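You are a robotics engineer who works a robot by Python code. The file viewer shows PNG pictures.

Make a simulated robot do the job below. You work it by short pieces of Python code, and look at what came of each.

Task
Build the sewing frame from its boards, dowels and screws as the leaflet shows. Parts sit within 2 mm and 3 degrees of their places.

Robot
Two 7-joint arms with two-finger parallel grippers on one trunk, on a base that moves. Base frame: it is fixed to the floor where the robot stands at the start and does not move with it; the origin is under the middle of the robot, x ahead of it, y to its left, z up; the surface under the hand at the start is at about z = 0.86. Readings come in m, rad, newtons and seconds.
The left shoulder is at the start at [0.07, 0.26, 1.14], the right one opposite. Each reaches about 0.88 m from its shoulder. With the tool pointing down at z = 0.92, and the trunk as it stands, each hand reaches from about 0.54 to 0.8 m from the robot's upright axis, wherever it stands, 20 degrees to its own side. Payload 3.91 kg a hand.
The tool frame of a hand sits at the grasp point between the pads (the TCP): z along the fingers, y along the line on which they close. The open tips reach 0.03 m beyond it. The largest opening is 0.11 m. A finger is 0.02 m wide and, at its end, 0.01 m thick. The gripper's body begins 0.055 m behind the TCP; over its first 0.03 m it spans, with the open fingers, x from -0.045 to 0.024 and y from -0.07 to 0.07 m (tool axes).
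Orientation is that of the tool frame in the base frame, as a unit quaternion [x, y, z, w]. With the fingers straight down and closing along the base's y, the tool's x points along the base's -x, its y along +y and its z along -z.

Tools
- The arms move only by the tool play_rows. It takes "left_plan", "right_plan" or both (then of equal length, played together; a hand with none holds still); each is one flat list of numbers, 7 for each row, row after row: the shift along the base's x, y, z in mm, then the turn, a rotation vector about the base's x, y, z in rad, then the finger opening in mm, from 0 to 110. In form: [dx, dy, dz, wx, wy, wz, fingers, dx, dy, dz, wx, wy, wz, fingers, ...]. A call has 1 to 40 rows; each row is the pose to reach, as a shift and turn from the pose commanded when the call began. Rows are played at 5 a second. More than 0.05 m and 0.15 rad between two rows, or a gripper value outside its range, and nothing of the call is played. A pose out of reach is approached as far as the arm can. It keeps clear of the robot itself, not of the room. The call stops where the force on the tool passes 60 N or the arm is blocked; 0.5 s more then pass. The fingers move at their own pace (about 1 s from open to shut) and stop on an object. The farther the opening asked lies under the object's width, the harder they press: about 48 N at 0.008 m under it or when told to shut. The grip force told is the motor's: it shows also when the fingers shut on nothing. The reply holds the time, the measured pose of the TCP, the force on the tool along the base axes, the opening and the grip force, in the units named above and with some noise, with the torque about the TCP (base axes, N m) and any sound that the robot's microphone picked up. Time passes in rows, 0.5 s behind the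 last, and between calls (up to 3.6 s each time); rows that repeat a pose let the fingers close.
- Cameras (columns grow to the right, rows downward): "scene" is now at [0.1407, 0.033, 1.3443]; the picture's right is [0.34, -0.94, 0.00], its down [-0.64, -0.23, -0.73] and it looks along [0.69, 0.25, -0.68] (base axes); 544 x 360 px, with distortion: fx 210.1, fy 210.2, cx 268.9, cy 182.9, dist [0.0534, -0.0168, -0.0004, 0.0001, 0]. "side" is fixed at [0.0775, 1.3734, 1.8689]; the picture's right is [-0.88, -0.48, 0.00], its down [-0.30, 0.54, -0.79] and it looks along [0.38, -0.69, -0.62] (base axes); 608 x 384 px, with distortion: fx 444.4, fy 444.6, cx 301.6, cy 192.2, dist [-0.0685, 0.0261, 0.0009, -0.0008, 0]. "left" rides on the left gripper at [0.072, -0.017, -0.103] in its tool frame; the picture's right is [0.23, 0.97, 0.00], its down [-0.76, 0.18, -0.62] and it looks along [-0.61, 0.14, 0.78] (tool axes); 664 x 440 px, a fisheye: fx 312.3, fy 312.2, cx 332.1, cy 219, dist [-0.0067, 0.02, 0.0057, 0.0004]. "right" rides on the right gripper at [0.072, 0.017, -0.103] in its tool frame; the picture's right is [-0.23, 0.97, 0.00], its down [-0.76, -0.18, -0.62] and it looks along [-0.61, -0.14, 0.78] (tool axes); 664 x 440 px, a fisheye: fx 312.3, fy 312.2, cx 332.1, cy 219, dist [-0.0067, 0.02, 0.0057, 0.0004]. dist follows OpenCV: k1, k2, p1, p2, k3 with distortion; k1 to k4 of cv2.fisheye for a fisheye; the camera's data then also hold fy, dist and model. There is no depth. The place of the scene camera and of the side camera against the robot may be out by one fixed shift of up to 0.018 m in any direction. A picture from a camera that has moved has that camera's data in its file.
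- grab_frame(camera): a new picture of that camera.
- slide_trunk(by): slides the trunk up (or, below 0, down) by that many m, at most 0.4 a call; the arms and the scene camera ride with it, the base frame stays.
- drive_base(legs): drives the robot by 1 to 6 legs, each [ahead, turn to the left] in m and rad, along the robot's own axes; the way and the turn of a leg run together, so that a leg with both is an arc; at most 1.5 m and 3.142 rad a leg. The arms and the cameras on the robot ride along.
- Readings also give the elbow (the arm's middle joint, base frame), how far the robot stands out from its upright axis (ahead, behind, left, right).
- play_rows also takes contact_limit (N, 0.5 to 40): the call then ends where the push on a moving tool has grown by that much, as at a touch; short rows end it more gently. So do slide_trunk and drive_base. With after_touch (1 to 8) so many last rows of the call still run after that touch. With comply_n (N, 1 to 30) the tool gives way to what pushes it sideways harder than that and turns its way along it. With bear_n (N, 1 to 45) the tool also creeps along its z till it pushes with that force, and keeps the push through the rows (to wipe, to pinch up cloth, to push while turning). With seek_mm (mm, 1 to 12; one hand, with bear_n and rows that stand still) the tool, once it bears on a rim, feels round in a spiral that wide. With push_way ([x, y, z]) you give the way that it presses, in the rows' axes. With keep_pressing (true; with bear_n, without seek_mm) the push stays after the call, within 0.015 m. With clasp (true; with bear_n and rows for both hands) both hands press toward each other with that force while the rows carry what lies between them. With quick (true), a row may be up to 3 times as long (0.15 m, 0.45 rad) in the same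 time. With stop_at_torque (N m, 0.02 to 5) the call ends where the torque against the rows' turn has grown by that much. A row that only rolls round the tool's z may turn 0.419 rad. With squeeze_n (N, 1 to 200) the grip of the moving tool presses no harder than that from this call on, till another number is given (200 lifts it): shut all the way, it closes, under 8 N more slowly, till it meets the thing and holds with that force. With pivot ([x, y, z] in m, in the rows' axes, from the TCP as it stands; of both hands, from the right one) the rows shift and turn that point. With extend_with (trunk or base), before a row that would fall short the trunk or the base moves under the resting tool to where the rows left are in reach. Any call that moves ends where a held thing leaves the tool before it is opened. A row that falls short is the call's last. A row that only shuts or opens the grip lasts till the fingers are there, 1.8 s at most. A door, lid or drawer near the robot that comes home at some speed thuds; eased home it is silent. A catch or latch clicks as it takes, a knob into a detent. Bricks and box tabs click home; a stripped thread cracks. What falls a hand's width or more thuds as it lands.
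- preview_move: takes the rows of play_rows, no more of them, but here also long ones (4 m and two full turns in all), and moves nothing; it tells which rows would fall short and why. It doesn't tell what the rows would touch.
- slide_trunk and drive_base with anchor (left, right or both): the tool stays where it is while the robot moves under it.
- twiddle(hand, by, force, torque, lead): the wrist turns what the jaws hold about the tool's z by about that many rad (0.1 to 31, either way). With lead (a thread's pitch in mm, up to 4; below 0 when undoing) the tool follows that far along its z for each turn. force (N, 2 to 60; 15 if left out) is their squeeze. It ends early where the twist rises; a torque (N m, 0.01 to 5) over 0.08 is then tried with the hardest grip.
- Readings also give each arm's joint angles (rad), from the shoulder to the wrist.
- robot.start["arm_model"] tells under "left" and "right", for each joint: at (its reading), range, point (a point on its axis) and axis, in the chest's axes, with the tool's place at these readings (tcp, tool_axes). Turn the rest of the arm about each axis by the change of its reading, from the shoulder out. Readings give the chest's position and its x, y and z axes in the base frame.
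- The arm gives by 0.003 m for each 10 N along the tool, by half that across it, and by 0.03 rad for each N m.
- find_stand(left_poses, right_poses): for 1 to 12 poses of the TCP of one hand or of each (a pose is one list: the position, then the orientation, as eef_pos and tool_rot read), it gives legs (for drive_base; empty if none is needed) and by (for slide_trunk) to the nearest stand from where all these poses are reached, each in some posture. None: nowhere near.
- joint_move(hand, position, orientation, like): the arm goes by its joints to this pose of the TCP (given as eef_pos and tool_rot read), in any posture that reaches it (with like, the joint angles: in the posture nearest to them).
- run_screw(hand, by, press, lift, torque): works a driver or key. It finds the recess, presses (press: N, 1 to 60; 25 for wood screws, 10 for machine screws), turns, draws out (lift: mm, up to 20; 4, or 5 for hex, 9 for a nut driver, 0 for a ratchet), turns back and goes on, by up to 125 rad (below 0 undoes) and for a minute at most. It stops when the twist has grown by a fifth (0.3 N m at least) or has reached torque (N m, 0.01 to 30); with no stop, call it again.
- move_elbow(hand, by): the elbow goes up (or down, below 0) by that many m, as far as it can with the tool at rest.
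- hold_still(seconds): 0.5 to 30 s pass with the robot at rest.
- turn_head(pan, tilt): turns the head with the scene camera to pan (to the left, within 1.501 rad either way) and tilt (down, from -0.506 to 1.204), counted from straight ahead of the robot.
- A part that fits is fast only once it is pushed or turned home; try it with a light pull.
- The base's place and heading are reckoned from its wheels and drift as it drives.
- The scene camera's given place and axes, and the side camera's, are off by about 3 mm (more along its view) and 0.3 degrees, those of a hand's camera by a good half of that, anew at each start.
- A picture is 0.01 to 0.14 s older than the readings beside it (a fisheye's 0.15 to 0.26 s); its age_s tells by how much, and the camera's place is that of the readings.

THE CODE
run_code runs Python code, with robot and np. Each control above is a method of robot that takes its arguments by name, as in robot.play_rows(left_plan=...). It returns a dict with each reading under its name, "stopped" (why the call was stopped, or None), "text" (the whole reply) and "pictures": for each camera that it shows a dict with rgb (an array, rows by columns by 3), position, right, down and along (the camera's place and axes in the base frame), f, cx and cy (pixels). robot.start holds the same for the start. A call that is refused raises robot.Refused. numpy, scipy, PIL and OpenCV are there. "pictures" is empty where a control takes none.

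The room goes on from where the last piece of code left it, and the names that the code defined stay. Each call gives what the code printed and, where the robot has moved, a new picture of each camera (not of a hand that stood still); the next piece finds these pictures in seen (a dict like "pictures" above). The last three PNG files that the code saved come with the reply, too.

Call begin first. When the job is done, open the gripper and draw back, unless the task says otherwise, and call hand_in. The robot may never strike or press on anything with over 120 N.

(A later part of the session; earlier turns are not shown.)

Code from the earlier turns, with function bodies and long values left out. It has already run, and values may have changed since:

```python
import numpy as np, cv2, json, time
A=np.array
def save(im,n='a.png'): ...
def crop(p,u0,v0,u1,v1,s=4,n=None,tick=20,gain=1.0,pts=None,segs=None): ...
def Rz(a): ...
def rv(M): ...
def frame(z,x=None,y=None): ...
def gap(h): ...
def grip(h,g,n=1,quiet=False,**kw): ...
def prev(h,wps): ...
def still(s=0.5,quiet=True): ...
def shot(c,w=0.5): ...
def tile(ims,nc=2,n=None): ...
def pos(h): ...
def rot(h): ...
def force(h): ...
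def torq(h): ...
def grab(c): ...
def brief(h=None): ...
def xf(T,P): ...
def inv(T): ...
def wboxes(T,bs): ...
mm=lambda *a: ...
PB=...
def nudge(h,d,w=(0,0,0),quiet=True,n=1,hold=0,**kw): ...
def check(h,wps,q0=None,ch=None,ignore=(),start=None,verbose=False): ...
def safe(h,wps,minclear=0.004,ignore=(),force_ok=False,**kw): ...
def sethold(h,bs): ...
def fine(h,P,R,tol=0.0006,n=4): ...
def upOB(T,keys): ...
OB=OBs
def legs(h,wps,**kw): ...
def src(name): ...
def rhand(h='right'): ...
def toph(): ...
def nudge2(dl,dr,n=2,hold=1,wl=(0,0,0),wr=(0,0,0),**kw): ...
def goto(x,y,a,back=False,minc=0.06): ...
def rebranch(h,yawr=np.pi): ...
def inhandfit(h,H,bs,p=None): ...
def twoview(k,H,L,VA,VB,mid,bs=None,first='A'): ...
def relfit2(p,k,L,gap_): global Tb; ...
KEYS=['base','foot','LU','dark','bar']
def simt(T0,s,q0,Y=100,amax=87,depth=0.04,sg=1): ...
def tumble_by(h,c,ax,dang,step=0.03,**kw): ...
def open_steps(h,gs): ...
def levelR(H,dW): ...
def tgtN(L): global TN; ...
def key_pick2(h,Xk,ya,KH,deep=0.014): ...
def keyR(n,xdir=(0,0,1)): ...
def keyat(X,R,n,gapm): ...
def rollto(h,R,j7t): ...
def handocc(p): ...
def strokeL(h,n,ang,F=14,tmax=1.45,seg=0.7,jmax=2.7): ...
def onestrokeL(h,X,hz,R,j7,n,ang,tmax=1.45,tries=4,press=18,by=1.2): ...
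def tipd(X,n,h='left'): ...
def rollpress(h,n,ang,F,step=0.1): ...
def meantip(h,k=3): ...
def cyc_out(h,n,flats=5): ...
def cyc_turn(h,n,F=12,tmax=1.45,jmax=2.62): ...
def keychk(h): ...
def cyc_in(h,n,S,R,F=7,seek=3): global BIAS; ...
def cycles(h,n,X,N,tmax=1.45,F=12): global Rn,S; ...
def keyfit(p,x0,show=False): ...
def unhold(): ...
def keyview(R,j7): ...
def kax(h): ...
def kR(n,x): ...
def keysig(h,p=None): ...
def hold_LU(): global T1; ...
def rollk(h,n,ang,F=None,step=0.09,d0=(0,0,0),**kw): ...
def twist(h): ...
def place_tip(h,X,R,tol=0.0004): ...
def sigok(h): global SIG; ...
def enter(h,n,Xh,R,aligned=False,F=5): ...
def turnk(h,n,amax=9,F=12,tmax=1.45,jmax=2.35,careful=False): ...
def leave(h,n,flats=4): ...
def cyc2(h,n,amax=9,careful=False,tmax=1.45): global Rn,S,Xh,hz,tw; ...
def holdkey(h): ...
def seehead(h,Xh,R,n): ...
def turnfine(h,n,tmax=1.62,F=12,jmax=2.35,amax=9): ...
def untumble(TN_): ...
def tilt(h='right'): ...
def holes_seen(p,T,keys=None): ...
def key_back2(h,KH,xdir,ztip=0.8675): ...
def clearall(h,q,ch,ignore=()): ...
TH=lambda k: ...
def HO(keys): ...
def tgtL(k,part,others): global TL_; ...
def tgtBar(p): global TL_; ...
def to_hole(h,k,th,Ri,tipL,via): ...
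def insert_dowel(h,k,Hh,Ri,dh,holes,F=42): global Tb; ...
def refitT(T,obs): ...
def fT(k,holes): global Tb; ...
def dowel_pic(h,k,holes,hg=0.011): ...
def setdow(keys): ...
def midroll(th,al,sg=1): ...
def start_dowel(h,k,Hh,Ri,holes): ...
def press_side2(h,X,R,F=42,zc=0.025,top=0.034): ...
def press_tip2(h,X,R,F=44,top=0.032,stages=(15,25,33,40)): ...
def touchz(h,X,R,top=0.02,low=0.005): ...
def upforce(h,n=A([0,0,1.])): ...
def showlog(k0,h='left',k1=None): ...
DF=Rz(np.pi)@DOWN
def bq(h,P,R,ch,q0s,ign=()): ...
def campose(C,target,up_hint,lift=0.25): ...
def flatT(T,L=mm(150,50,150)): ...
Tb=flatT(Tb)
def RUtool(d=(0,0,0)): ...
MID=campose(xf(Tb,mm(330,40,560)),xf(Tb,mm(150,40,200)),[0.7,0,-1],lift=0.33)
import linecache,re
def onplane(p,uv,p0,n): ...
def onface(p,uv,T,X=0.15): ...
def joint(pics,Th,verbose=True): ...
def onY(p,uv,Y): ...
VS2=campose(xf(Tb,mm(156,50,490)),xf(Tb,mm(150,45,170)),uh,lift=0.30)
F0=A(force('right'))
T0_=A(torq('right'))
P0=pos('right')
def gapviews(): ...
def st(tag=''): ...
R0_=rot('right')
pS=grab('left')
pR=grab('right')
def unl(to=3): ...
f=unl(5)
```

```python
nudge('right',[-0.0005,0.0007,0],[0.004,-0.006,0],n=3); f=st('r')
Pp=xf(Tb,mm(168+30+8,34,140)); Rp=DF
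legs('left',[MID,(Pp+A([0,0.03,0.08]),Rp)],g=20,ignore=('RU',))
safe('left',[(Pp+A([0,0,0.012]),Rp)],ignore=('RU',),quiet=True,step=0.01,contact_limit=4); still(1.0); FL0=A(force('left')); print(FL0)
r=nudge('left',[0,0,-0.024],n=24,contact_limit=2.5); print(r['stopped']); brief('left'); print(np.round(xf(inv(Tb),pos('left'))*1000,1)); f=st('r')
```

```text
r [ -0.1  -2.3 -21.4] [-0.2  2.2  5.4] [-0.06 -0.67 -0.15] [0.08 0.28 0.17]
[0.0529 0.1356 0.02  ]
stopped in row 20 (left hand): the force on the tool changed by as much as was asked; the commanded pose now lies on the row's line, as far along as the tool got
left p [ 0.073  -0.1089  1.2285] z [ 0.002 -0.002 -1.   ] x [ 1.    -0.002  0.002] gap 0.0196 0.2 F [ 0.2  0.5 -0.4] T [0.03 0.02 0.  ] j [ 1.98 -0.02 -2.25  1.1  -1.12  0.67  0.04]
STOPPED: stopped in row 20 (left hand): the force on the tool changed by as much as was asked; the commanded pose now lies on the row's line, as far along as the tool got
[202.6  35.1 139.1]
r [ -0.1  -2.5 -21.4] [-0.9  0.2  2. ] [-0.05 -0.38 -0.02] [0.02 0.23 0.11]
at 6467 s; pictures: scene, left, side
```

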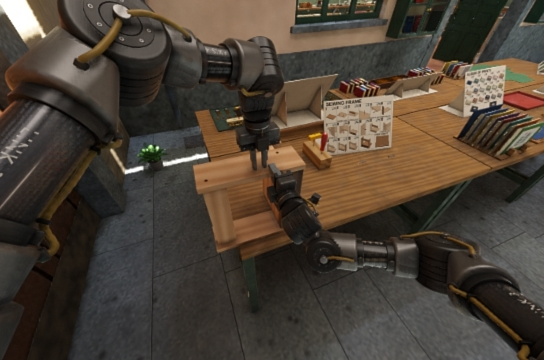

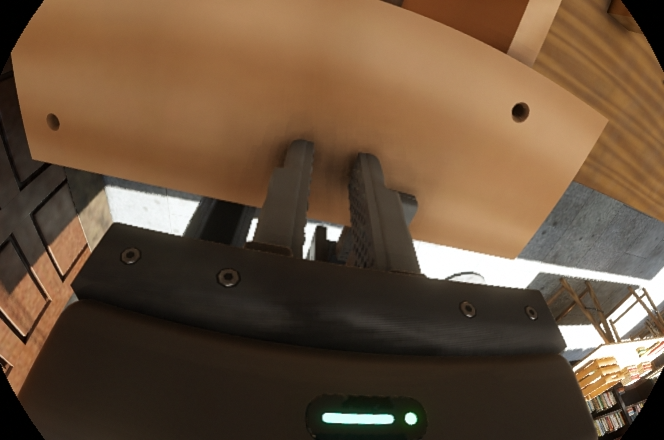

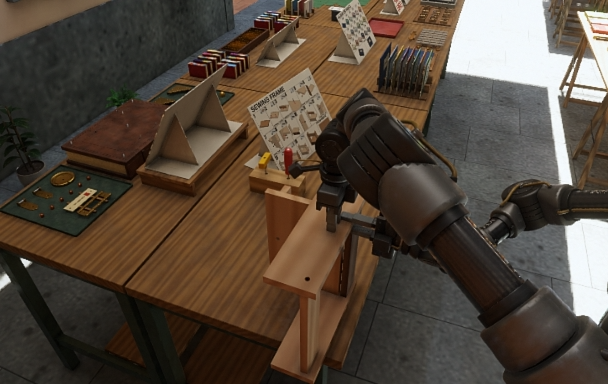

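```python
PL0=pos('left')
def both():
    fl=[];fr=[]
    for i in range(2): still(0.5); fl.append(A(force('left'))); fr.append(A(force('right')))
    return np.mean(fl,0)-FL0,np.mean(fr,0)-F0
def load2(tl,tr,n=14,mx=0.002,show=True):
    for i in range(n):
        fl,fr=both()
        if show: print(' L',np.round(fl,1),np.round((pos('left')-PL0)*1000,1),' R',np.round(fr,1),np.round((pos('right')-P0)*1000,1),np.round(torq('right')-T0_,2))
        if abs(fl[2]-tl)<2.5 and abs(fr[2]-tr)<2.5: return True
        if np.hypot(*fl[:2])>3+0.2*fl[2]: print('left lateral high')
        dl=np.r_[np.clip(fl[:2]*0.00015,-0.0005,0.0005),np.clip((fl[2]-tl)/2200,-mx,mx)]
        dr=np.r_[np.clip(fr[:2]*0.0002,-0.0005,0.0005),np.clip((fr[2]-tr)/2000,-mx,mx)]
        w=rv(R0_@rot('right').T)*0.5; w[2]=0
        r=nudge2(dl,dr,n=4,hold=0,wr=np.clip(w,-0.005,0.005))
        if r['stopped']: print(r['stopped']); return False
load2(20,5); load2(30,30)
```

```text
L [0.2 0.2 0.7] [0. 0. 0.]  R [-1.2  0.4  1.1] [ -0.1  -2.5 -21.4] [-0.05 -0.06 -0.02]
 L [ 0.6 -0.2  4.7] [-0.3 -0.2 -0.1]  R [ 0.6 -0.4  7.5] [ -0.2  -2.5 -21.5] [0.13 0.27 0.22]
 L [ 0.3 -0.2  9. ] [-0.3 -0.2 -0.1]  R [ 1.4 -0.7  4.9] [ -0.2  -2.5 -21.5] [ 0.27 -0.05  0.15]
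 L [ 0.1  0.4 13.1] [-0.3 -0.2 -0.1]  R [ 1.9 -0.9  3.9] [ -0.2  -2.5 -21.5] [-0.19 -0.28 -0.17]
 L [ 1.2 -0.2 16.9] [-0.4 -0.2 -0.1]  R [ 0.7 -0.2  3.4] [ -0.3  -2.5 -21.5] [0.2  0.43 0.19]
 L [ 1.8 -0.3 18.3] [-0.5 -0.2 -0.2]  R [ 1.3 -0.6  6.9] [ -0.3  -2.5 -21.6] [-0.16  0.07 -0.23]
 L [ 1.5 -0.4 18.4] [-0.5 -0.2 -0.2]  R [ 1.3 -0.6  7.2] [ -0.3  -2.5 -21.6] [0.25 0.27 0.44]
 L [ 2.5 -0.4 22. ] [-0.7 -0.1 -0.3]  R [ 2.4 -1.3 11. ] [ -0.3  -1.7 -20.8] [-0.02  0.05  0.02]
 L [ 2.  -0.1 25. ] [-0.7 -0.  -0.4]  R [ 1.9 -0.9 14.1] [ -0.3  -1.7 -20.9] [-0.11 -0.04 -0.01]
 L [ 3.5 -2.1 28.4] [-1.8  0.2 -0.6]  R [ 0.5 -0.4 17.6] [ -0.3  -1.7 -21. ] [-0.41 -0.08 -0.02]
 L [ 2.   0.6 30.6] [-1.9  0.1 -0.7]  R [ 3.2 -2.2 21. ] [ -0.4  -1.7 -21.1] [-0.33  0.13  0.03]
 L [ 2.9 -0.8 27.3] [-2.   0.2 -0.7]  R [ 1.7 -0.2 25.1] [ -0.4  -1.7 -21.1] [-0.39  0.14 -0.01]
 L [ 4.6 -1.3 28.1] [-2.   0.2 -0.9]  R [-0.1 -0.1 28.9] [ -0.8  -2.  -21.8] [-0.46  0.   -0.08]
at 6490 s; pictures: scene, side
```

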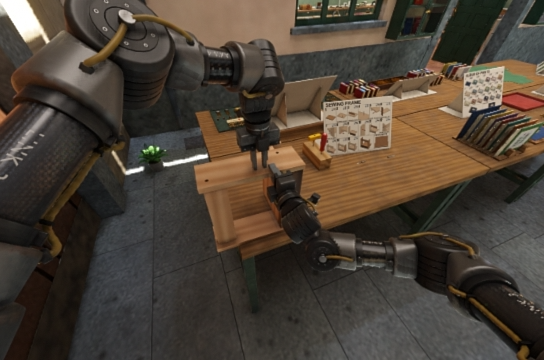

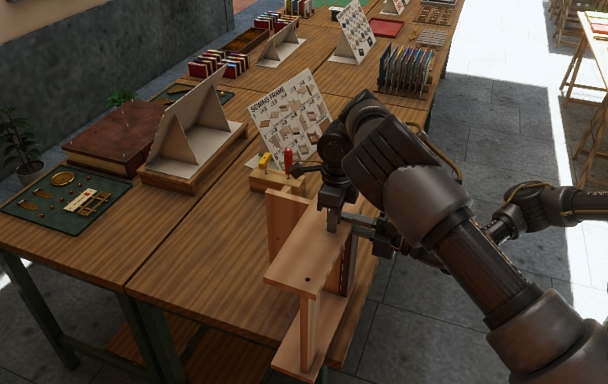

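```python
def load2(tl,tr,n=14,mx=0.002,show=True):
    for i in range(n):
        fl,fr=both()
        if show: print(' L',np.round(fl,1),np.round((pos('left')-PL0)*1000,1),' R',np.round(fr,1),np.round((pos('right')-P0)*1000,1),np.round(torq('right')-T0_,2))
        if abs(fl[2]-tl)<2.5 and abs(fr[2]-tr)<2.5: return True
        dl=np.r_[np.clip(fl[:2]*0.00025,-0.0008,0.0008),np.clip((fl[2]-tl)/2200,-mx,mx)]
        dr=np.r_[np.clip(fr[:2]*0.00025,-0.0008,0.0008),np.clip((fr[2]-tr)/2000,-mx,mx)]
        if np.hypot(*fl[:2])>2+0.15*fl[2]: dl[2]=0; dr[2]=0
        w=rv(R0_@rot('right').T)*0.5; w[2]=0
        r=nudge2(dl,dr,n=4,hold=0,wr=np.clip(w,-0.005,0.005))
        if r['stopped']: print(r['stopped']); return False
load2(42,48,mx=0.0015)
pR=grab('right'); save(crop(pR,300,0,380,100,s=7,gain=2.0),'c.png')
```

```text
L [ 4.3 -1.4 27.8] [-2.   0.2 -0.9]  R [-0.2 -0.1 28.9] [ -0.8  -2.  -21.8] [-0.48  0.04 -0.03]
 L [ 3.1  0.4 30.1] [-2.6 -0.4 -1.6]  R [ 0.4 -1.9 30.7] [ -0.7  -1.9 -22.1] [-0.47  0.07  0.01]
 L [ 1.8  0.7 31.8] [-2.5 -0.4 -2. ]  R [ 1.8 -0.7 31.2] [  0.6  -2.6 -21.2] [-0.35 -0.2  -0.05]
 L [ 1.6 -1.4 35. ] [-2.5  1.  -1.7]  R [ 2.6 -0.2 34.2] [  0.5  -1.3 -22.9] [-0.4  -0.14  0.  ]
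 L [ 1.2 -0.7 36.4] [-2.5  1.  -2. ]  R [ 1.9 -0.6 36.1] [  0.5  -1.3 -23.1] [-0.39 -0.1  -0.03]
 L [ 1.7 -0.3 38.1] [-2.5  1.  -2.1]  R [ 1.2 -2.2 37.2] [  0.5  -1.2 -23.3] [-0.48 -0.34 -0.02]
 L [ 3.3 -1.7 39.1] [-3.2  0.5 -3.4]  R [ 0.5 -0.1 41.4] [ -0.2  -2.1 -23.7] [-0.45 -0.24 -0.03]
 L [ 1.6 -0.7 41.2] [-3.2  0.5 -3.5]  R [ 1.6 -0.7 42.6] [ -0.3  -2.1 -23.9] [-0.45 -0.19 -0.06]
 L [-0.5  0.4 43. ] [-3.2  0.5 -3.7]  R [ 2.5 -1.1 44.3] [ -0.3  -2.1 -24.1] [-0.43 -0.17 -0.05]
 L [ 1.3  0.1 41.8] [-3.2  0.5 -3.7]  R [ 0.4 -0.8 48.1] [ -0.3  -2.  -24.1] [-0.35 -0.11  0.02]
at 6508 s; pictures: scene, side, c.png
```

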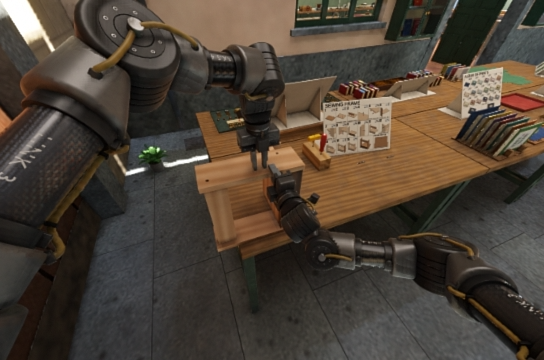

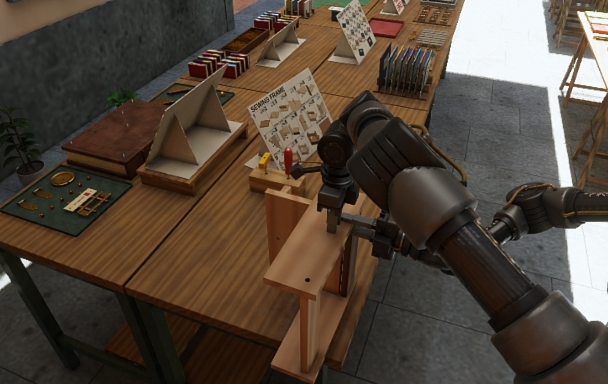

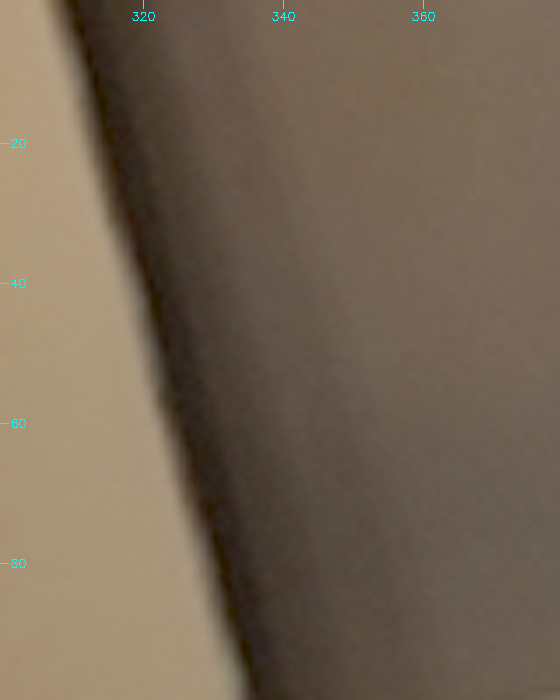

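```python
load2(47,50,mx=0.0012,n=4)
print('unload'); load2(30,25,mx=0.002); load2(18,5,mx=0.002); load2(2,4.6,mx=0.0015)
fl,fr=both(); print(fl,fr)
```

```text
L [ 1.  -0.2 41.9] [-3.2  0.5 -3.7]  R [ 0.7 -1.  48.4] [ -0.2  -2.  -24.1] [-0.4  -0.05 -0.07]
 L [ 1.4 -1.  41.6] [-3.2  0.5 -3.7]  R [ 1.5  0.7 50. ] [ -0.3  -2.  -24.1] [-0.25 -0.05  0.19]
 L [ 2.6 -0.9 43.3] [-3.2  0.5 -3.7]  R [-1.   0.1 49.1] [ -0.2  -2.  -24.1] [-0.42 -0.19 -0.01]
 L [ 0.2  0.4 47.2] [-3.2  0.5 -3.7]  R [ 0.3 -0.8 48.3] [ -0.2  -2.  -24.1] [-0.3  -0.36  0.21]
unload
 L [-0.7 -0.2 48.1] [-3.2  0.5 -3.7]  R [ 2.7 -0.1 48.3] [ -0.3  -2.1 -24.1] [-0.13 -0.41 -0.06]
 L [-0.1  0.5 43.4] [-3.1  0.5 -3.7]  R [-0.6 -0.5 45.6] [ -0.2  -2.1 -24. ] [-0.21 -0.53 -0.01]
 L [-1.   0.7 39.9] [-3.   0.5 -3.7]  R [-1.3  0.1 42.1] [ -0.2  -2.1 -24. ] [-0.12 -0.55 -0.08]
 L [-1.9  1.2 35.9] [-2.9  0.5 -3.7]  R [-2.   0.5 38.1] [ -0.2  -2.1 -24. ] [-0.19 -0.67 -0.08]
 L [-1.1  0.4 33.2] [-2.9  0.5 -3.7]  R [-1.7  0.7 34.9] [ -0.2  -2.1 -24. ] [-0.16 -0.78 -0.14]
 L [-3.1  1.1 32.2] [-2.8  0.5 -3.7]  R [-0.   1.4 28. ] [ -0.2  -2.1 -23.9] [-0.18 -0.89 -0.08]
 L [-0.7 -0.4 30.5] [-2.9  0.5 -3.7]  R [-3.   1.8 27.2] [ -0.2  -2.1 -23.9] [-0.39 -0.94 -0.29]
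 L [-0.5 -0.2 30.7] [-2.9  0.5 -3.7]  R [-3.1  2.2 27.5] [ -0.1  -2.1 -23.9] [ 0.1  -0.54  0.25]
 L [-2.1  0.5 27.4] [-2.8  0.5 -3.7]  R [-1.5  1.4 24.4] [ -0.1  -2.2 -23.9] [ 0.14 -0.43  0.28]
 L [-2.2 -0.3 24.1] [-2.7  0.5 -3.7]  R [-1.2  1.7 20.9] [ -0.1  -2.2 -23.9] [-0.31 -0.77 -0.28]
 L [-2.5 -0.2 20.7] [-1.  -0.1 -3. ]  R [-1.7  1.9 18.1] [ -0.1  -2.2 -23.9] [-0.21 -0.66 -0.51]
 L [-2.6  1.7 19.7] [-1.  -0.2 -3. ]  R [-0.8  0.7 14.3] [ -0.1  -2.2 -23.9] [ 0.2  -0.31  0.44]
 L [-1.7 -0.3 18.4] [-1.  -0.2 -3. ]  R [-2.4  0.8  8.9] [ -0.   -2.2 -23.8] [ 0.2  -0.55  0.52]
 L [-2.8  1.7 19.4] [-0.9 -0.2 -3. ]  R [-0.7  0.5  5.2] [ -0.   -2.2 -23.8] [-0.05 -0.5  -0.46]
 L [-2.5  1.7 19.5] [-0.9 -0.2 -3. ]  R [-0.2  1.1  4.8] [ -0.   -2.2 -23.8] [ 0.12 -0.94  0.02]
 L [-0.6  0.3 15.3] [-0.9 -0.2 -3. ]  R [-2.   1.3  5.9] [ -0.   -2.2 -23.8] [ 0.38 -0.46  0.35]
 L [-2.   1.1 14.2] [-0.8 -0.3 -3. ]  R [-0.9  0.7  3. ] [ -0.   -2.2 -23.8] [ 0.12 -0.24 -0.06]
 L [ 0.2 -0.4  9.7] [-0.9 -0.3 -2.9]  R [-2.2  1.   7.5] [ -0.   -2.2 -23.9] [ 0.09 -0.05  0.  ]
 L [0.4 0.4 8.3] [-0.8 -0.3 -2.9]  R [-3.6 -0.8  3.3] [  0.1  -2.2 -23.8] [ 0.08  0.09 -0.01]
 L [-2.4 -0.7  4.8] [-1.6  1.  -2.8]  R [-0.5  0.8  6.2] [  0.1  -2.2 -23.9] [-0.16 -0.29 -0.28]
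 L [-0.6  0.1  2.8] [-1.4  0.8 -2.8]  R [-1.1  0.9  4.4] [  0.2  -2.2 -23.8] [ 0.09 -0.04 -0.01]
[-0.8953  0.3053  2.385 ] [-1.4448  1.1907  3.62  ]
at 6554 s; pictures: scene, side
```

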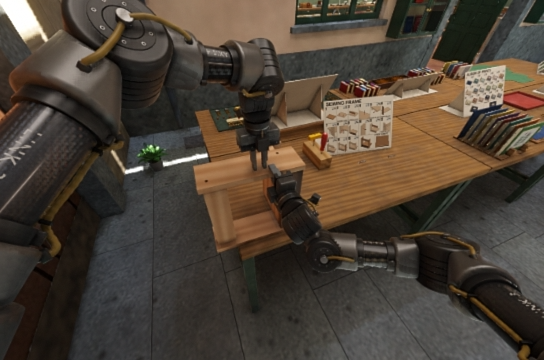

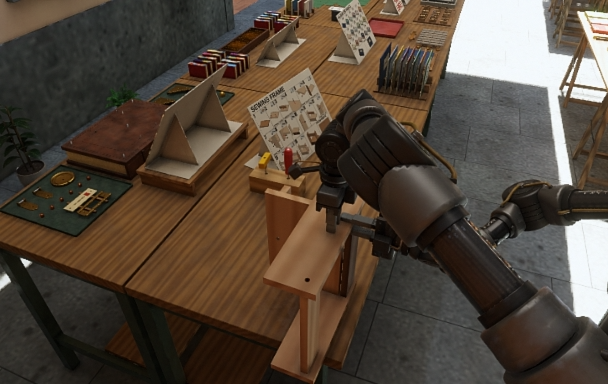

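```python
nudge('left',[0,0,0.004],n=6); nudge('left',[0,0,0.05],n=5)
src('open_steps')
for g_ in (12,17,21,30,40): grip('right',g_,2,quiet=True); print(g_,gap('right'),np.round(force('right'),1))
r=nudge('right',-rot('right')[:,2]*0.075,n=15,contact_limit=5); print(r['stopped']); brief('right')
OB.pop('RUh',None); KEYS=list(KEYS)+(['RU'] if 'RU' not in KEYS else []); ASM6=[PB[k] for k in KEYS]; upOB(Tb,KEYS)
legs('left',[MID,VS2],g=110); pS=shot('left'); pR=grab('right')
tile([np.rot90(crop(pS,235,90,470,200,s=4,gain=2.2),2),crop(pR,290,0,420,120,s=5,gain=1.8)],2,'b.png');
```

```text
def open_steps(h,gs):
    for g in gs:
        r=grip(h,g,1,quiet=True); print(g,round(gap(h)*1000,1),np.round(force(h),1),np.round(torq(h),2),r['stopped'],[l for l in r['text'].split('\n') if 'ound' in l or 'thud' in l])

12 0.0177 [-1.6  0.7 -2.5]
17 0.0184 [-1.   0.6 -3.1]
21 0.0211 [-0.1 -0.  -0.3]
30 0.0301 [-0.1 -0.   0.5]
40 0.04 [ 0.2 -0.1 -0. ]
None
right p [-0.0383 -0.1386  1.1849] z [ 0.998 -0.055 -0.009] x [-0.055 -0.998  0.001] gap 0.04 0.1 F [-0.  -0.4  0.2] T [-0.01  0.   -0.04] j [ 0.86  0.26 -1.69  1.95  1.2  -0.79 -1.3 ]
at 6573 s; pictures: scene, right, left, side, b.png
```

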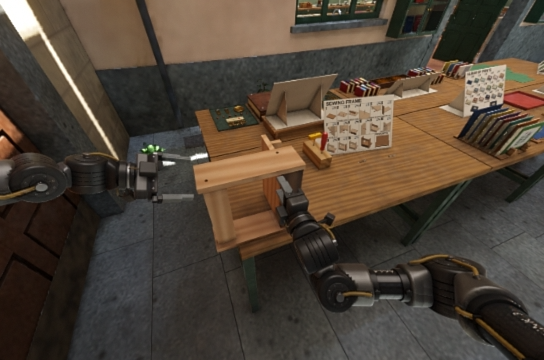

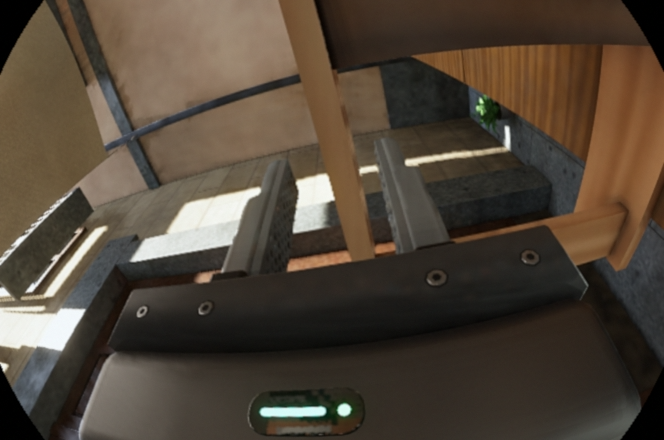

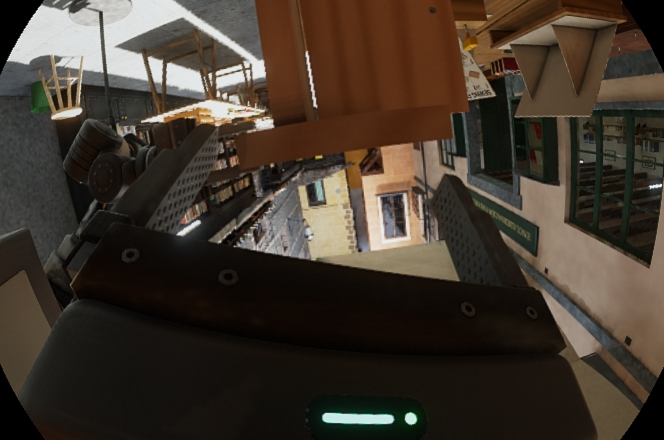

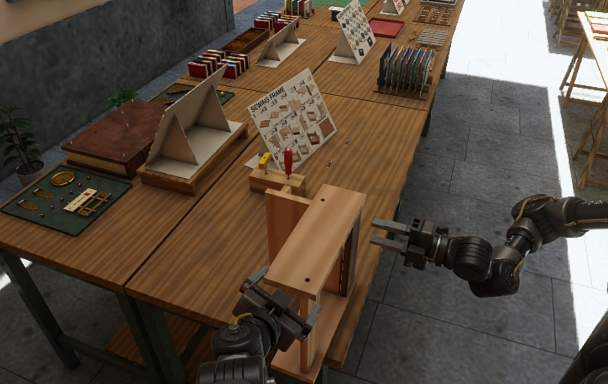

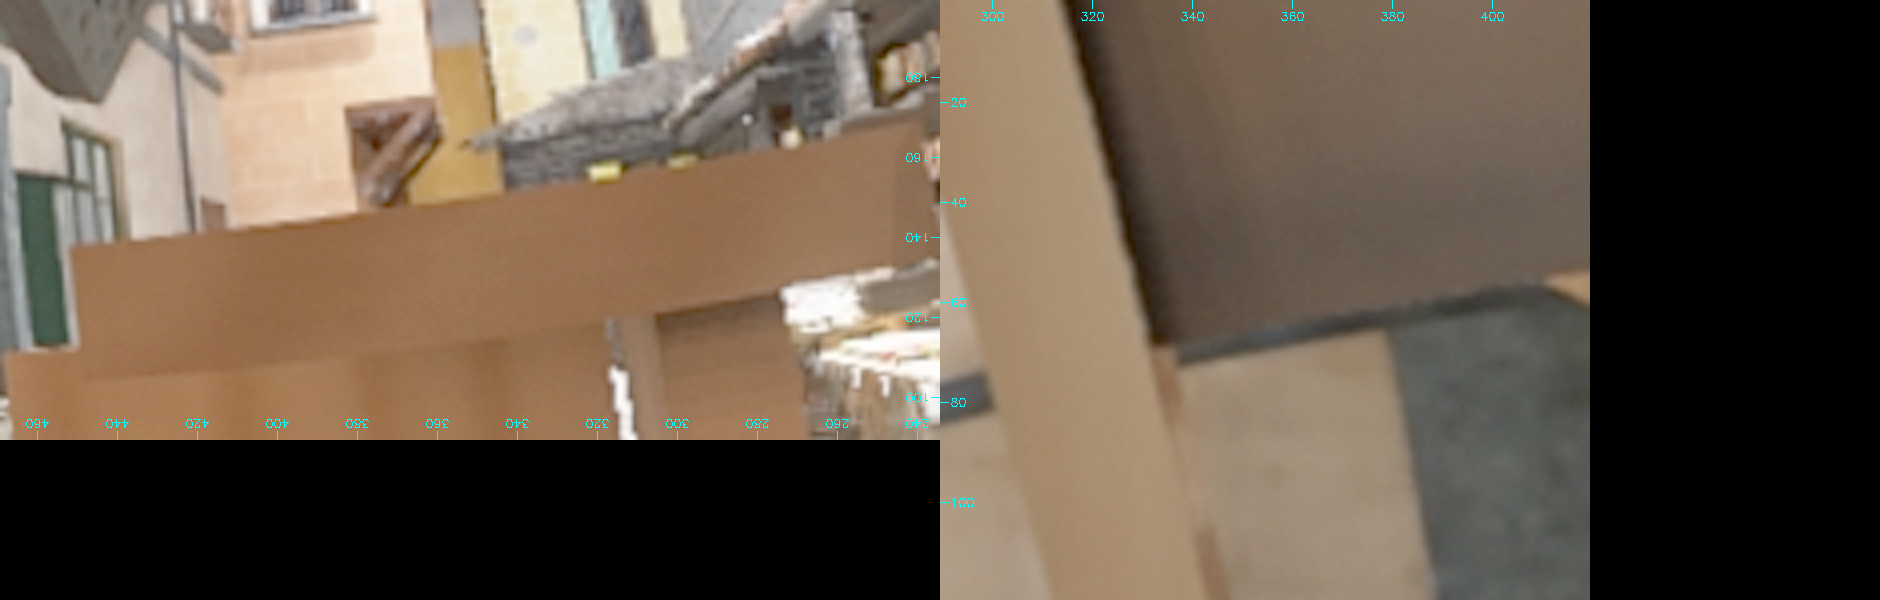

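```python
legs('left',[MID])
Rg2=frame(Tb[1][:,1],x=-Tb[1][:,2]); ims=[]
for Z in (45,270):
    P=xf(Tb,mm(167,-50,Z)); print(check('right',[(P,Rg2)]))
    safe('right',[(P,Rg2)],quiet=True,g=60); fine('right',P,Rg2,n=2); p=shot('right'); print(np.round(xf(inv(Tb),p['position'])*1000,1))
    ims.append(crop(p,270,0,420,200,s=4,gain=1.8))
tile(ims,2,'c.png');
```

```text
{'clear': 0.105, 'part': 'body', 'what': 'RU', 'err': 0.0, 'elbow': 1.175, 'q': array([ 0.97,  0.42, -1.7 ,  1.9 ,  0.95, -0.75, -0.95]), 'tight': []}
[ 150.5 -153.5  -25.6]
{'clear': 0.104, 'part': 'body', 'what': 'RU', 'err': 0.0, 'elbow': 1.143, 'q': array([ 0.77, -0.18, -1.7 ,  1.63,  1.31, -0.79, -1.47]), 'tight': []}
[ 150.7 -153.6  198.7]
at 6582 s; pictures: scene, right, left, side, c.png
```

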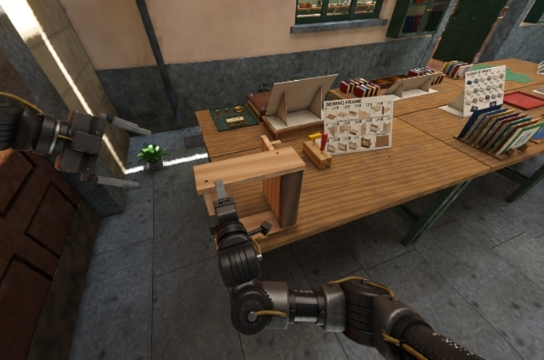

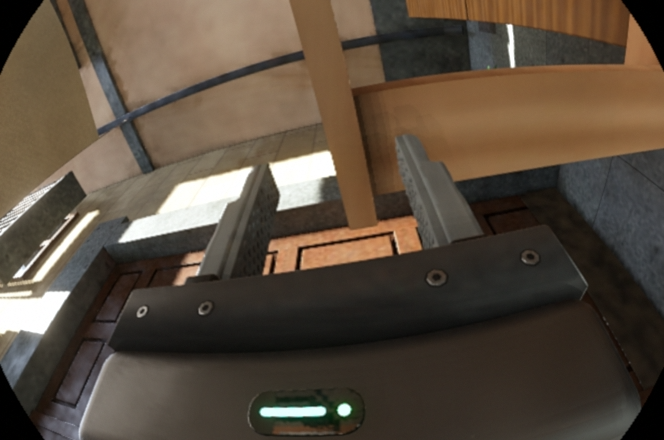

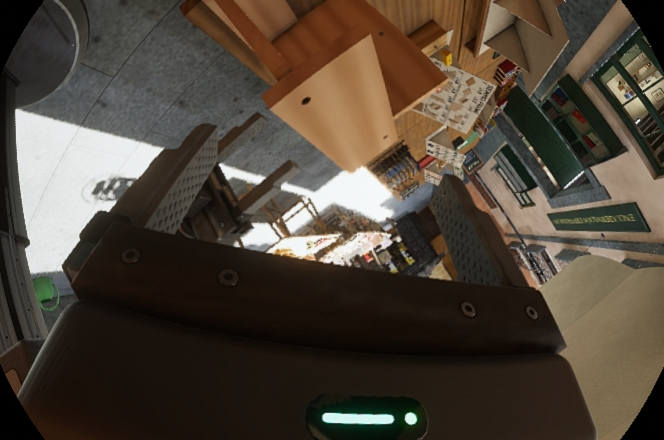

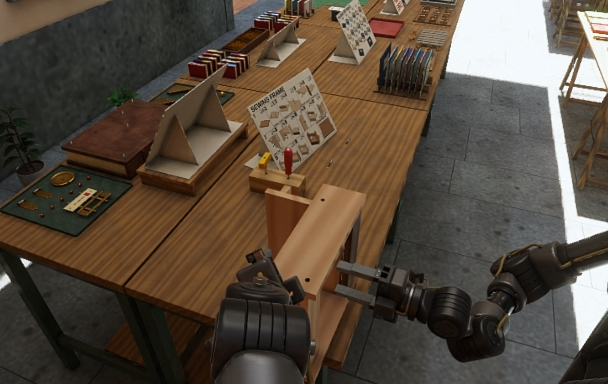

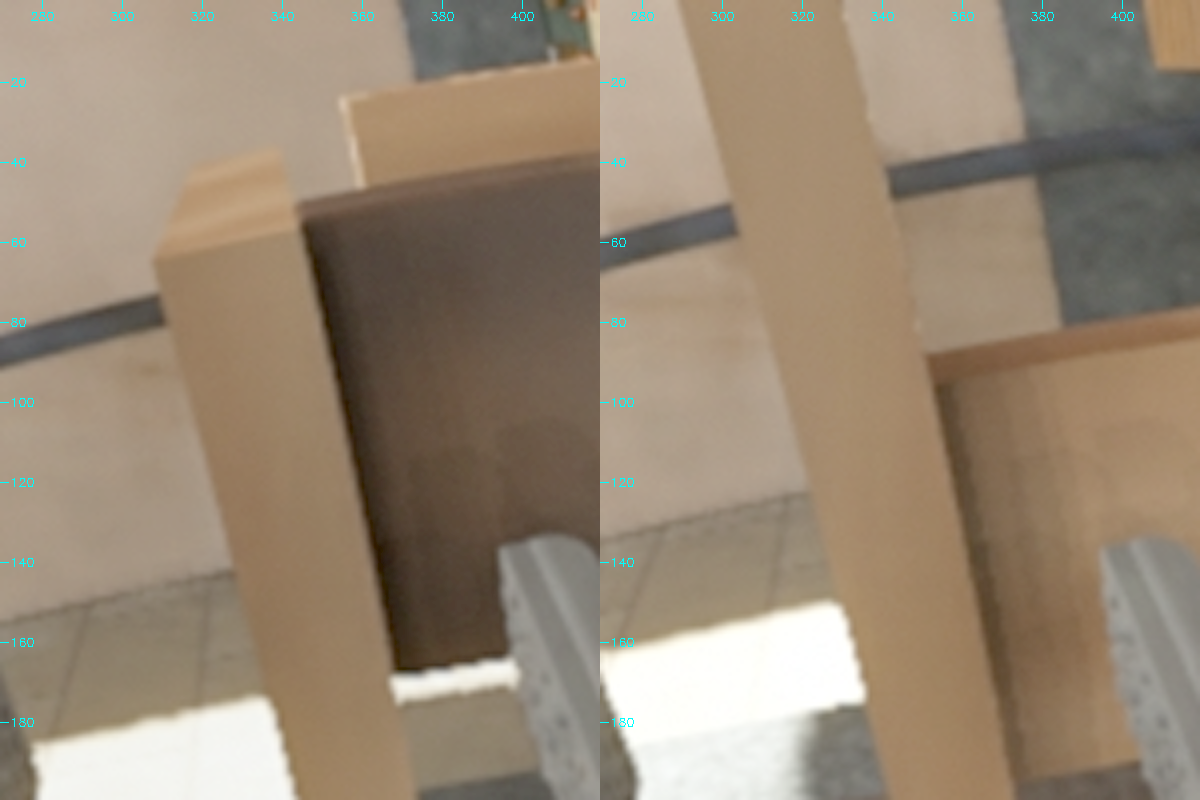

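```python
legs('right',[(xf(Tb,mm(167,-70,120)),Rg2)])
for n in ['screw_from','pick_pin','hold_screw','insR','insP','midroll','keylook','key_pick2','keymark','setkey','keysig','sigok','holdkey','reseat','key_back2','seehead','enter','turnk','turnfine','leave','cyc2','kR','rollk','twist','rollto']:
    src(n); print()
```

```text
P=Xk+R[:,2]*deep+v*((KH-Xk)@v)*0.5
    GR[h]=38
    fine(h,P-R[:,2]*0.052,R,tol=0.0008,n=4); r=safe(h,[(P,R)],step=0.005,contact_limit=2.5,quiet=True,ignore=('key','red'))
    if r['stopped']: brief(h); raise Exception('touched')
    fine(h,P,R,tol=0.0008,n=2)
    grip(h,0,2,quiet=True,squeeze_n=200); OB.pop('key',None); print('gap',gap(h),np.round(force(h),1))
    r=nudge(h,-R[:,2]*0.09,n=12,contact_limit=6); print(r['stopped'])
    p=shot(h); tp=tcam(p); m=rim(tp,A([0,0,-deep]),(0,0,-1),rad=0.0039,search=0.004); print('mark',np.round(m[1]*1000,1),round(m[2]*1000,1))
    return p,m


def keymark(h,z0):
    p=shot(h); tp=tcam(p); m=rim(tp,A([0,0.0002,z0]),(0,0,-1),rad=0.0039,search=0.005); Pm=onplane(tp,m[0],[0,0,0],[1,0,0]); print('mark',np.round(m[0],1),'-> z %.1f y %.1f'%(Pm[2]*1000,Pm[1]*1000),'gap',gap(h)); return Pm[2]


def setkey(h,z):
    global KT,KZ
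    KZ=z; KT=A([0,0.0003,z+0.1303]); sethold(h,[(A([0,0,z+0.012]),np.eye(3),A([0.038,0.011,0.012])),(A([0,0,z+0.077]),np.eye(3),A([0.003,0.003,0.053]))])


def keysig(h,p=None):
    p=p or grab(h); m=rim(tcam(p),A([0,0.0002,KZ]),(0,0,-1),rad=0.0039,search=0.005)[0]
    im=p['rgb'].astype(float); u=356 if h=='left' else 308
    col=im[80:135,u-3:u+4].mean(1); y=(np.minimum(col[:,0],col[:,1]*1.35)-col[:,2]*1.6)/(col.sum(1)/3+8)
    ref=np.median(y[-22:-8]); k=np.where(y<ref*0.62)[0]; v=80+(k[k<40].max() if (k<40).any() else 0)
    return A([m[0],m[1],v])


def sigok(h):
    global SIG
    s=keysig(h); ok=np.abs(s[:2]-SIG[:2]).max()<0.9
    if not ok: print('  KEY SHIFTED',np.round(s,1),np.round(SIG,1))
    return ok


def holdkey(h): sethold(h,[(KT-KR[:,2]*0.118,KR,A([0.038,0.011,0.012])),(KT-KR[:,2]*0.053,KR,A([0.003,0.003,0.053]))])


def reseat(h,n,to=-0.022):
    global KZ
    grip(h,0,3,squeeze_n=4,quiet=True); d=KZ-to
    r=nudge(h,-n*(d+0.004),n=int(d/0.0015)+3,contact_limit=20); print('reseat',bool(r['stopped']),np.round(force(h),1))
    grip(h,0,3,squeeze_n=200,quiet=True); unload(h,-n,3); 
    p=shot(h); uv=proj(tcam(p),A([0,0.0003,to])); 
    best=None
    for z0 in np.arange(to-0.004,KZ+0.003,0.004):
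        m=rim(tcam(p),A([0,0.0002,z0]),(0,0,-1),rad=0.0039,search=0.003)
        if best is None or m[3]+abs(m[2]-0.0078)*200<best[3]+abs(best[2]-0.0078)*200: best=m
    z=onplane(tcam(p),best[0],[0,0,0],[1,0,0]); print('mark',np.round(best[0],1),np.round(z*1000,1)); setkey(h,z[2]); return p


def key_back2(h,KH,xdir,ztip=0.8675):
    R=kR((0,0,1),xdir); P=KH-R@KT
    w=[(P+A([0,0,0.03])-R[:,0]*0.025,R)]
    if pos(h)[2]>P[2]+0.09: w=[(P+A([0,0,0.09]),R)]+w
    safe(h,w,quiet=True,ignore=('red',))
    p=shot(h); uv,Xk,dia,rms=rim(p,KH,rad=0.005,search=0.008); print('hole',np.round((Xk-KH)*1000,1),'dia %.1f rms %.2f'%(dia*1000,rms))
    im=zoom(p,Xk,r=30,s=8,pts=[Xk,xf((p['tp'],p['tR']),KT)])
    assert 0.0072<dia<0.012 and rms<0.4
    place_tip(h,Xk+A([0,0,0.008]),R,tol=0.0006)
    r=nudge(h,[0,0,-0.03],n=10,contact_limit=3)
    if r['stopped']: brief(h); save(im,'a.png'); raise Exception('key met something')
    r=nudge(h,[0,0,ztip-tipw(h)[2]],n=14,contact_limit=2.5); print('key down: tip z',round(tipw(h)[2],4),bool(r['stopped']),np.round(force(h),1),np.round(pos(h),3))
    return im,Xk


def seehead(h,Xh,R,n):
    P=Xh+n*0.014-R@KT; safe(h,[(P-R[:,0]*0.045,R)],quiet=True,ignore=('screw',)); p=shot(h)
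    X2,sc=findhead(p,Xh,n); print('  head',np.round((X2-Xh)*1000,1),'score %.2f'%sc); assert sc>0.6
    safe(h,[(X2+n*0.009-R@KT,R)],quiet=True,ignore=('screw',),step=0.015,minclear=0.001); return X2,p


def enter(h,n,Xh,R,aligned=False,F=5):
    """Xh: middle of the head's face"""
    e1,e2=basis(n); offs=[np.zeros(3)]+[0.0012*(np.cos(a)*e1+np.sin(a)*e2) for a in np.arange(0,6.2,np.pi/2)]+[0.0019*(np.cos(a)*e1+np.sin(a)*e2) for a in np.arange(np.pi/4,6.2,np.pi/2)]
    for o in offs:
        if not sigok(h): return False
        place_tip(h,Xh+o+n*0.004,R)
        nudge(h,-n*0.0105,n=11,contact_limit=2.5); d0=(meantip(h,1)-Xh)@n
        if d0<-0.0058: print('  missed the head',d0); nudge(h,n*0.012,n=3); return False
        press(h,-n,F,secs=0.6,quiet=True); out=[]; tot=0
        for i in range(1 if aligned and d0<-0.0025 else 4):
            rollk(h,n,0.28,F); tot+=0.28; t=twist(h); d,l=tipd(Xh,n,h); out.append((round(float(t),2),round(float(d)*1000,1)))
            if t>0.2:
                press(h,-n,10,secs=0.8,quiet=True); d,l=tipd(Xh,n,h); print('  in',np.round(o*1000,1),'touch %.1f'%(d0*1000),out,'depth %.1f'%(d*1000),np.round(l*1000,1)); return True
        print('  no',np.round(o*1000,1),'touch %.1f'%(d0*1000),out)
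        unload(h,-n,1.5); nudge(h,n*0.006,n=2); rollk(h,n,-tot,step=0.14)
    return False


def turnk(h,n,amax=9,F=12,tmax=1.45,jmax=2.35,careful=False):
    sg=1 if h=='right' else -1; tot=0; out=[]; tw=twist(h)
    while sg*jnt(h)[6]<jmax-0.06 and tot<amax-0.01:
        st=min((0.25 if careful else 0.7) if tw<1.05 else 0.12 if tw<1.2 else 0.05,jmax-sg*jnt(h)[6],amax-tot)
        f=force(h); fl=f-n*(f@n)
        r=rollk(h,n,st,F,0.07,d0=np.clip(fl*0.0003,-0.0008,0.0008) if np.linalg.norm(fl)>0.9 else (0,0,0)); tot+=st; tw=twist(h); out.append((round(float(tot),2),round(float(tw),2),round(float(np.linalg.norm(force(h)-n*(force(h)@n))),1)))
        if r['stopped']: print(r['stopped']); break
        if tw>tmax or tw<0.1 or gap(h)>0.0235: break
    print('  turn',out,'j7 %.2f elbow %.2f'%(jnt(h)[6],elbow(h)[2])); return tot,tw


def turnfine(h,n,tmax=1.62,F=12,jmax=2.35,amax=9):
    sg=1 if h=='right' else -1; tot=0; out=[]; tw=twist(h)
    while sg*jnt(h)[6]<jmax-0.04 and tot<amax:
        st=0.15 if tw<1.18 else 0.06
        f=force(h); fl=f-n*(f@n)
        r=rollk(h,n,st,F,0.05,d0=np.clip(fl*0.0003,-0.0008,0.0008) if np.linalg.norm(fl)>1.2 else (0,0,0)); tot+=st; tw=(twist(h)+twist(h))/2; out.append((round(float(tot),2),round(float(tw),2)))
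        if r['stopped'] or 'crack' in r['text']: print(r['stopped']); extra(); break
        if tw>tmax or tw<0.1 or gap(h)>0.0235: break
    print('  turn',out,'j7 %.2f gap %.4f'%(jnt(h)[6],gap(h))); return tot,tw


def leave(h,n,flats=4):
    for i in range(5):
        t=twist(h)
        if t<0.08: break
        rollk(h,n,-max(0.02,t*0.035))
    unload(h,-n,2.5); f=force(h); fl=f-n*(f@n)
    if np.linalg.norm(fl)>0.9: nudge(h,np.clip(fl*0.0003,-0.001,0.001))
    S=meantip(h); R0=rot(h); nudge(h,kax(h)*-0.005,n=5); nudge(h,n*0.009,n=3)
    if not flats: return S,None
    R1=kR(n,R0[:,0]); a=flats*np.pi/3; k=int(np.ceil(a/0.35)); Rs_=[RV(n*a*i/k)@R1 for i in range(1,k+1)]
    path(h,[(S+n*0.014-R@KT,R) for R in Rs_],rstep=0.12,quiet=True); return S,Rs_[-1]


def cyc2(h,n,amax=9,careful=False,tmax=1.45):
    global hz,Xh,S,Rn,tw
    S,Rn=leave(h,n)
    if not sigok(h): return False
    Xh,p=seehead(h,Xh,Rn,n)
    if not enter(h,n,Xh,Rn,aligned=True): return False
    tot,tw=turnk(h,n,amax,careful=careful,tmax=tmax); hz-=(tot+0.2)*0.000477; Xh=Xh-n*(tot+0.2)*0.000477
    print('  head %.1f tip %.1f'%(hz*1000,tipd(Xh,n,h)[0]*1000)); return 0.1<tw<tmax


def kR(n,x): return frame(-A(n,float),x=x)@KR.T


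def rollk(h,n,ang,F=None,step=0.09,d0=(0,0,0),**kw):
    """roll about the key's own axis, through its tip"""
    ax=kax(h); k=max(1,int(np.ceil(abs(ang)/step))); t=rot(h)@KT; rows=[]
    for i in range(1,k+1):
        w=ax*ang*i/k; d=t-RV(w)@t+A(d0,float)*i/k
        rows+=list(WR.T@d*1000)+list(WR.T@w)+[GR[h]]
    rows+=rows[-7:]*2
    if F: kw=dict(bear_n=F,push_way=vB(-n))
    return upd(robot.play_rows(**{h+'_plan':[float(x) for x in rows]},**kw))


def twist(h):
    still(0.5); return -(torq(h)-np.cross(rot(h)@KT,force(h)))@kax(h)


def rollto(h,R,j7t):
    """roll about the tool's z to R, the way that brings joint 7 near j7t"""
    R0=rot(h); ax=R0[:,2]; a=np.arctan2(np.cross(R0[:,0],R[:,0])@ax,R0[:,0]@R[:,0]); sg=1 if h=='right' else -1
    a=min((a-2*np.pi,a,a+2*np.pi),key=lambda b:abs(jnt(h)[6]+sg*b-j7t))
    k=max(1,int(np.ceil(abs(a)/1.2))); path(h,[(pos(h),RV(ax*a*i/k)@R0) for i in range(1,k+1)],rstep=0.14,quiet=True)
at 6583 s; pictures: scene, right, side
```

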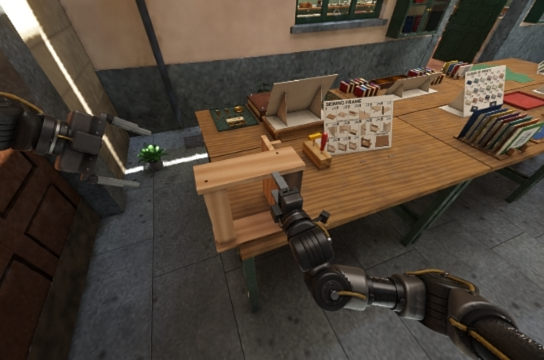

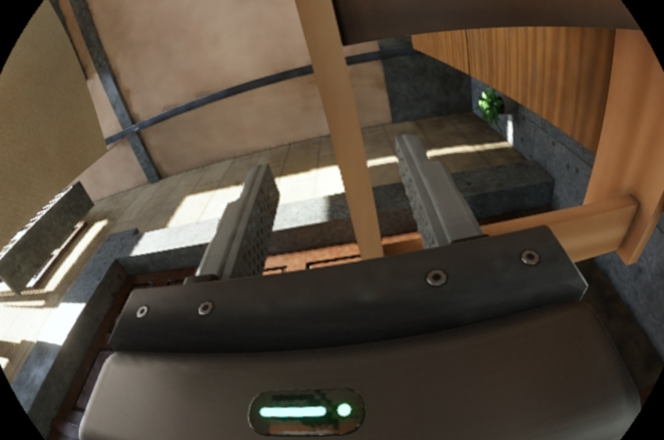

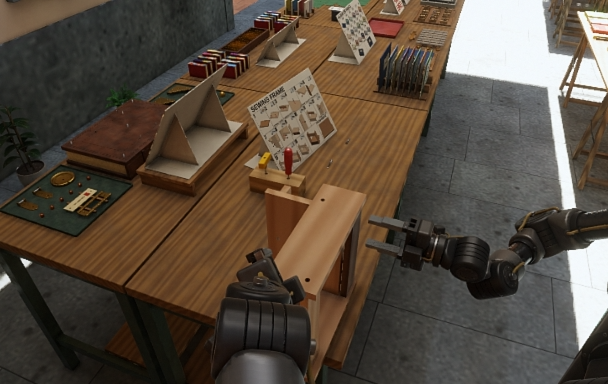

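```python
for n in ['screw_from','pick_pin','hold_screw','insR','insP','midroll','keylook','key_pick2','findhead','headz','place_tip','drivescrew']:
    src(n); print()
fs=sorted([f for f in linecache.cache if f.startswith('code') and len(linecache.cache[f])==4],key=lambda f:int(f[4:]))
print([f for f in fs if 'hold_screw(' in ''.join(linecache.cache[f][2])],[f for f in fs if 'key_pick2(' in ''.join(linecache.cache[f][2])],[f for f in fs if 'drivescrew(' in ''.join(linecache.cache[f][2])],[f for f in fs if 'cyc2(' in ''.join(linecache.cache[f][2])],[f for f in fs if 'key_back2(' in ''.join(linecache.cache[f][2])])
```

```text
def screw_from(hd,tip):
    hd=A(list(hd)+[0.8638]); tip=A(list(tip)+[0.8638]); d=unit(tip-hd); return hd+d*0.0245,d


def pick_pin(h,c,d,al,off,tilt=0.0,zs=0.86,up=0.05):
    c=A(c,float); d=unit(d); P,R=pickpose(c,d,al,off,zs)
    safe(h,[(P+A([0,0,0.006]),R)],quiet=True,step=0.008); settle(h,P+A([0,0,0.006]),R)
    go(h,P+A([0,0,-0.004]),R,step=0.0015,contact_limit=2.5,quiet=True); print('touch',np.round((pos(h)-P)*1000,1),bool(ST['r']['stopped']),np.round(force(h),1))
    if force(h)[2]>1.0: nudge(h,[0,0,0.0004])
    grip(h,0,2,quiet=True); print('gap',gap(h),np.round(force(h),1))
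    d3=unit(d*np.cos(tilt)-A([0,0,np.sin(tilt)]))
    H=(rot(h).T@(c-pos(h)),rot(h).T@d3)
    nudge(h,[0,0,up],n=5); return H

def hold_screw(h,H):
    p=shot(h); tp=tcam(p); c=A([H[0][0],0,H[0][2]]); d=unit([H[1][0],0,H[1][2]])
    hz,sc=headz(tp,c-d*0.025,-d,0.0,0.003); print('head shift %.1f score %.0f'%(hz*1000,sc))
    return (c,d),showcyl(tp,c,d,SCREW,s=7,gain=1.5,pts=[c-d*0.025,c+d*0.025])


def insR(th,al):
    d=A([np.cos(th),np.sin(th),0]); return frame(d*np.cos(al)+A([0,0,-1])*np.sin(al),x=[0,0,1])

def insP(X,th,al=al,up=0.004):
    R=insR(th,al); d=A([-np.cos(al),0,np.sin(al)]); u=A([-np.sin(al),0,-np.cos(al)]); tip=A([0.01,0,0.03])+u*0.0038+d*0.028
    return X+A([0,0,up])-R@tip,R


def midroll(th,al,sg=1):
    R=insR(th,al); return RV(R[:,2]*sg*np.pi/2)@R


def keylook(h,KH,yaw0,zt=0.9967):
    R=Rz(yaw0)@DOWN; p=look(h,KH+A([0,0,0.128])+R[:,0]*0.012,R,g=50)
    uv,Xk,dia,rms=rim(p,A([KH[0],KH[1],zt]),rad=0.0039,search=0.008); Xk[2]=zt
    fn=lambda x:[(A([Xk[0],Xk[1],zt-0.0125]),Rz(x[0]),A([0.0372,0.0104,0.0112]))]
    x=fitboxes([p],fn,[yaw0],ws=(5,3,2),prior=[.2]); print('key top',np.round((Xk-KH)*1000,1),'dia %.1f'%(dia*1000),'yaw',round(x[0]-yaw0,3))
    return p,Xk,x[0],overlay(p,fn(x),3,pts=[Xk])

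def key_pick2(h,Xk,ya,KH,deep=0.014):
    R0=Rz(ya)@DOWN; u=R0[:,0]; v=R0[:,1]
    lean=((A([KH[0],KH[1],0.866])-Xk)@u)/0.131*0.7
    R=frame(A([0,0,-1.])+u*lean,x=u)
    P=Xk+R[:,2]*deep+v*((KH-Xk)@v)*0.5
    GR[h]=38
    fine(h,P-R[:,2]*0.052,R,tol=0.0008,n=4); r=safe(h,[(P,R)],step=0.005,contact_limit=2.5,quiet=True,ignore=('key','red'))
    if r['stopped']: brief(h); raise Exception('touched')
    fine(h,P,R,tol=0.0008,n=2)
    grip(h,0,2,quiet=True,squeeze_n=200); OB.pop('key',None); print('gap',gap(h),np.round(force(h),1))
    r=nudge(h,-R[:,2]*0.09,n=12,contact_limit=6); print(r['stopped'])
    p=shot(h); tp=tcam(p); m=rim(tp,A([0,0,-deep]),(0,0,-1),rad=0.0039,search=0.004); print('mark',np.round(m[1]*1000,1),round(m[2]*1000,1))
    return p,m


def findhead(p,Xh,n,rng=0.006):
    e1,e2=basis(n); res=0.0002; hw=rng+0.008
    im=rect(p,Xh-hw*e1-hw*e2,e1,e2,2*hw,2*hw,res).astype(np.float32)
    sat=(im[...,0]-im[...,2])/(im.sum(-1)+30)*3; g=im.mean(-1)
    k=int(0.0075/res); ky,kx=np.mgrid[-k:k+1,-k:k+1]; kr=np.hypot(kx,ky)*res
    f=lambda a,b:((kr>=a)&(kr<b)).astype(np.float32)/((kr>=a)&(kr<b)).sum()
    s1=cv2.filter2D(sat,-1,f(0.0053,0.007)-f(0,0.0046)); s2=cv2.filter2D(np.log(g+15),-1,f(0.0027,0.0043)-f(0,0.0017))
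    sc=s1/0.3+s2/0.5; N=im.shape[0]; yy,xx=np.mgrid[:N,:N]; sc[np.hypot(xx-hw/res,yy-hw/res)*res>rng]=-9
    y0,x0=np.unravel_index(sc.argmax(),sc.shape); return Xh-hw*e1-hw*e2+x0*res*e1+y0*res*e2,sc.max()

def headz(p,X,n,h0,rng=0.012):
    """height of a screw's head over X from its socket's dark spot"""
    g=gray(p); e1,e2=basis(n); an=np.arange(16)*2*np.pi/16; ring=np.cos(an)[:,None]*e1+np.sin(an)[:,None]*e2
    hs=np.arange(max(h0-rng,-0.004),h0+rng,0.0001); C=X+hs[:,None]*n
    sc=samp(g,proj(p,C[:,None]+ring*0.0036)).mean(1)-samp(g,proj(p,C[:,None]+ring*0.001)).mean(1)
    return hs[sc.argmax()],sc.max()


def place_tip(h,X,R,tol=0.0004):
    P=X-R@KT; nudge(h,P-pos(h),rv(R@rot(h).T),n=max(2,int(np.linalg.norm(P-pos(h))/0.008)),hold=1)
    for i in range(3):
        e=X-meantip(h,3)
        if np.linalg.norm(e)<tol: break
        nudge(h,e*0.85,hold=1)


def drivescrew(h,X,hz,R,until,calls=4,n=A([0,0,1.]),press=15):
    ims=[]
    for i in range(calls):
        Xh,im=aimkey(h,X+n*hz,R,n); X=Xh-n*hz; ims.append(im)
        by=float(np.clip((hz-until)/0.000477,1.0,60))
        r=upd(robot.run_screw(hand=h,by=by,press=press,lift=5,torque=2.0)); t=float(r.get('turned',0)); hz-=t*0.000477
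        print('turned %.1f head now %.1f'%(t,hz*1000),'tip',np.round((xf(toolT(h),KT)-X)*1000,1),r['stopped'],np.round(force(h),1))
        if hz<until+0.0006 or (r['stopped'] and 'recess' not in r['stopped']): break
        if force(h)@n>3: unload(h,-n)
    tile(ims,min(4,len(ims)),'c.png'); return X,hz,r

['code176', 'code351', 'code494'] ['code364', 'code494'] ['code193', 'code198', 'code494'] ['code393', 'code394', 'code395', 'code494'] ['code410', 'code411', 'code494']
at 6583 s; pictures: none, as the robot has not moved
```

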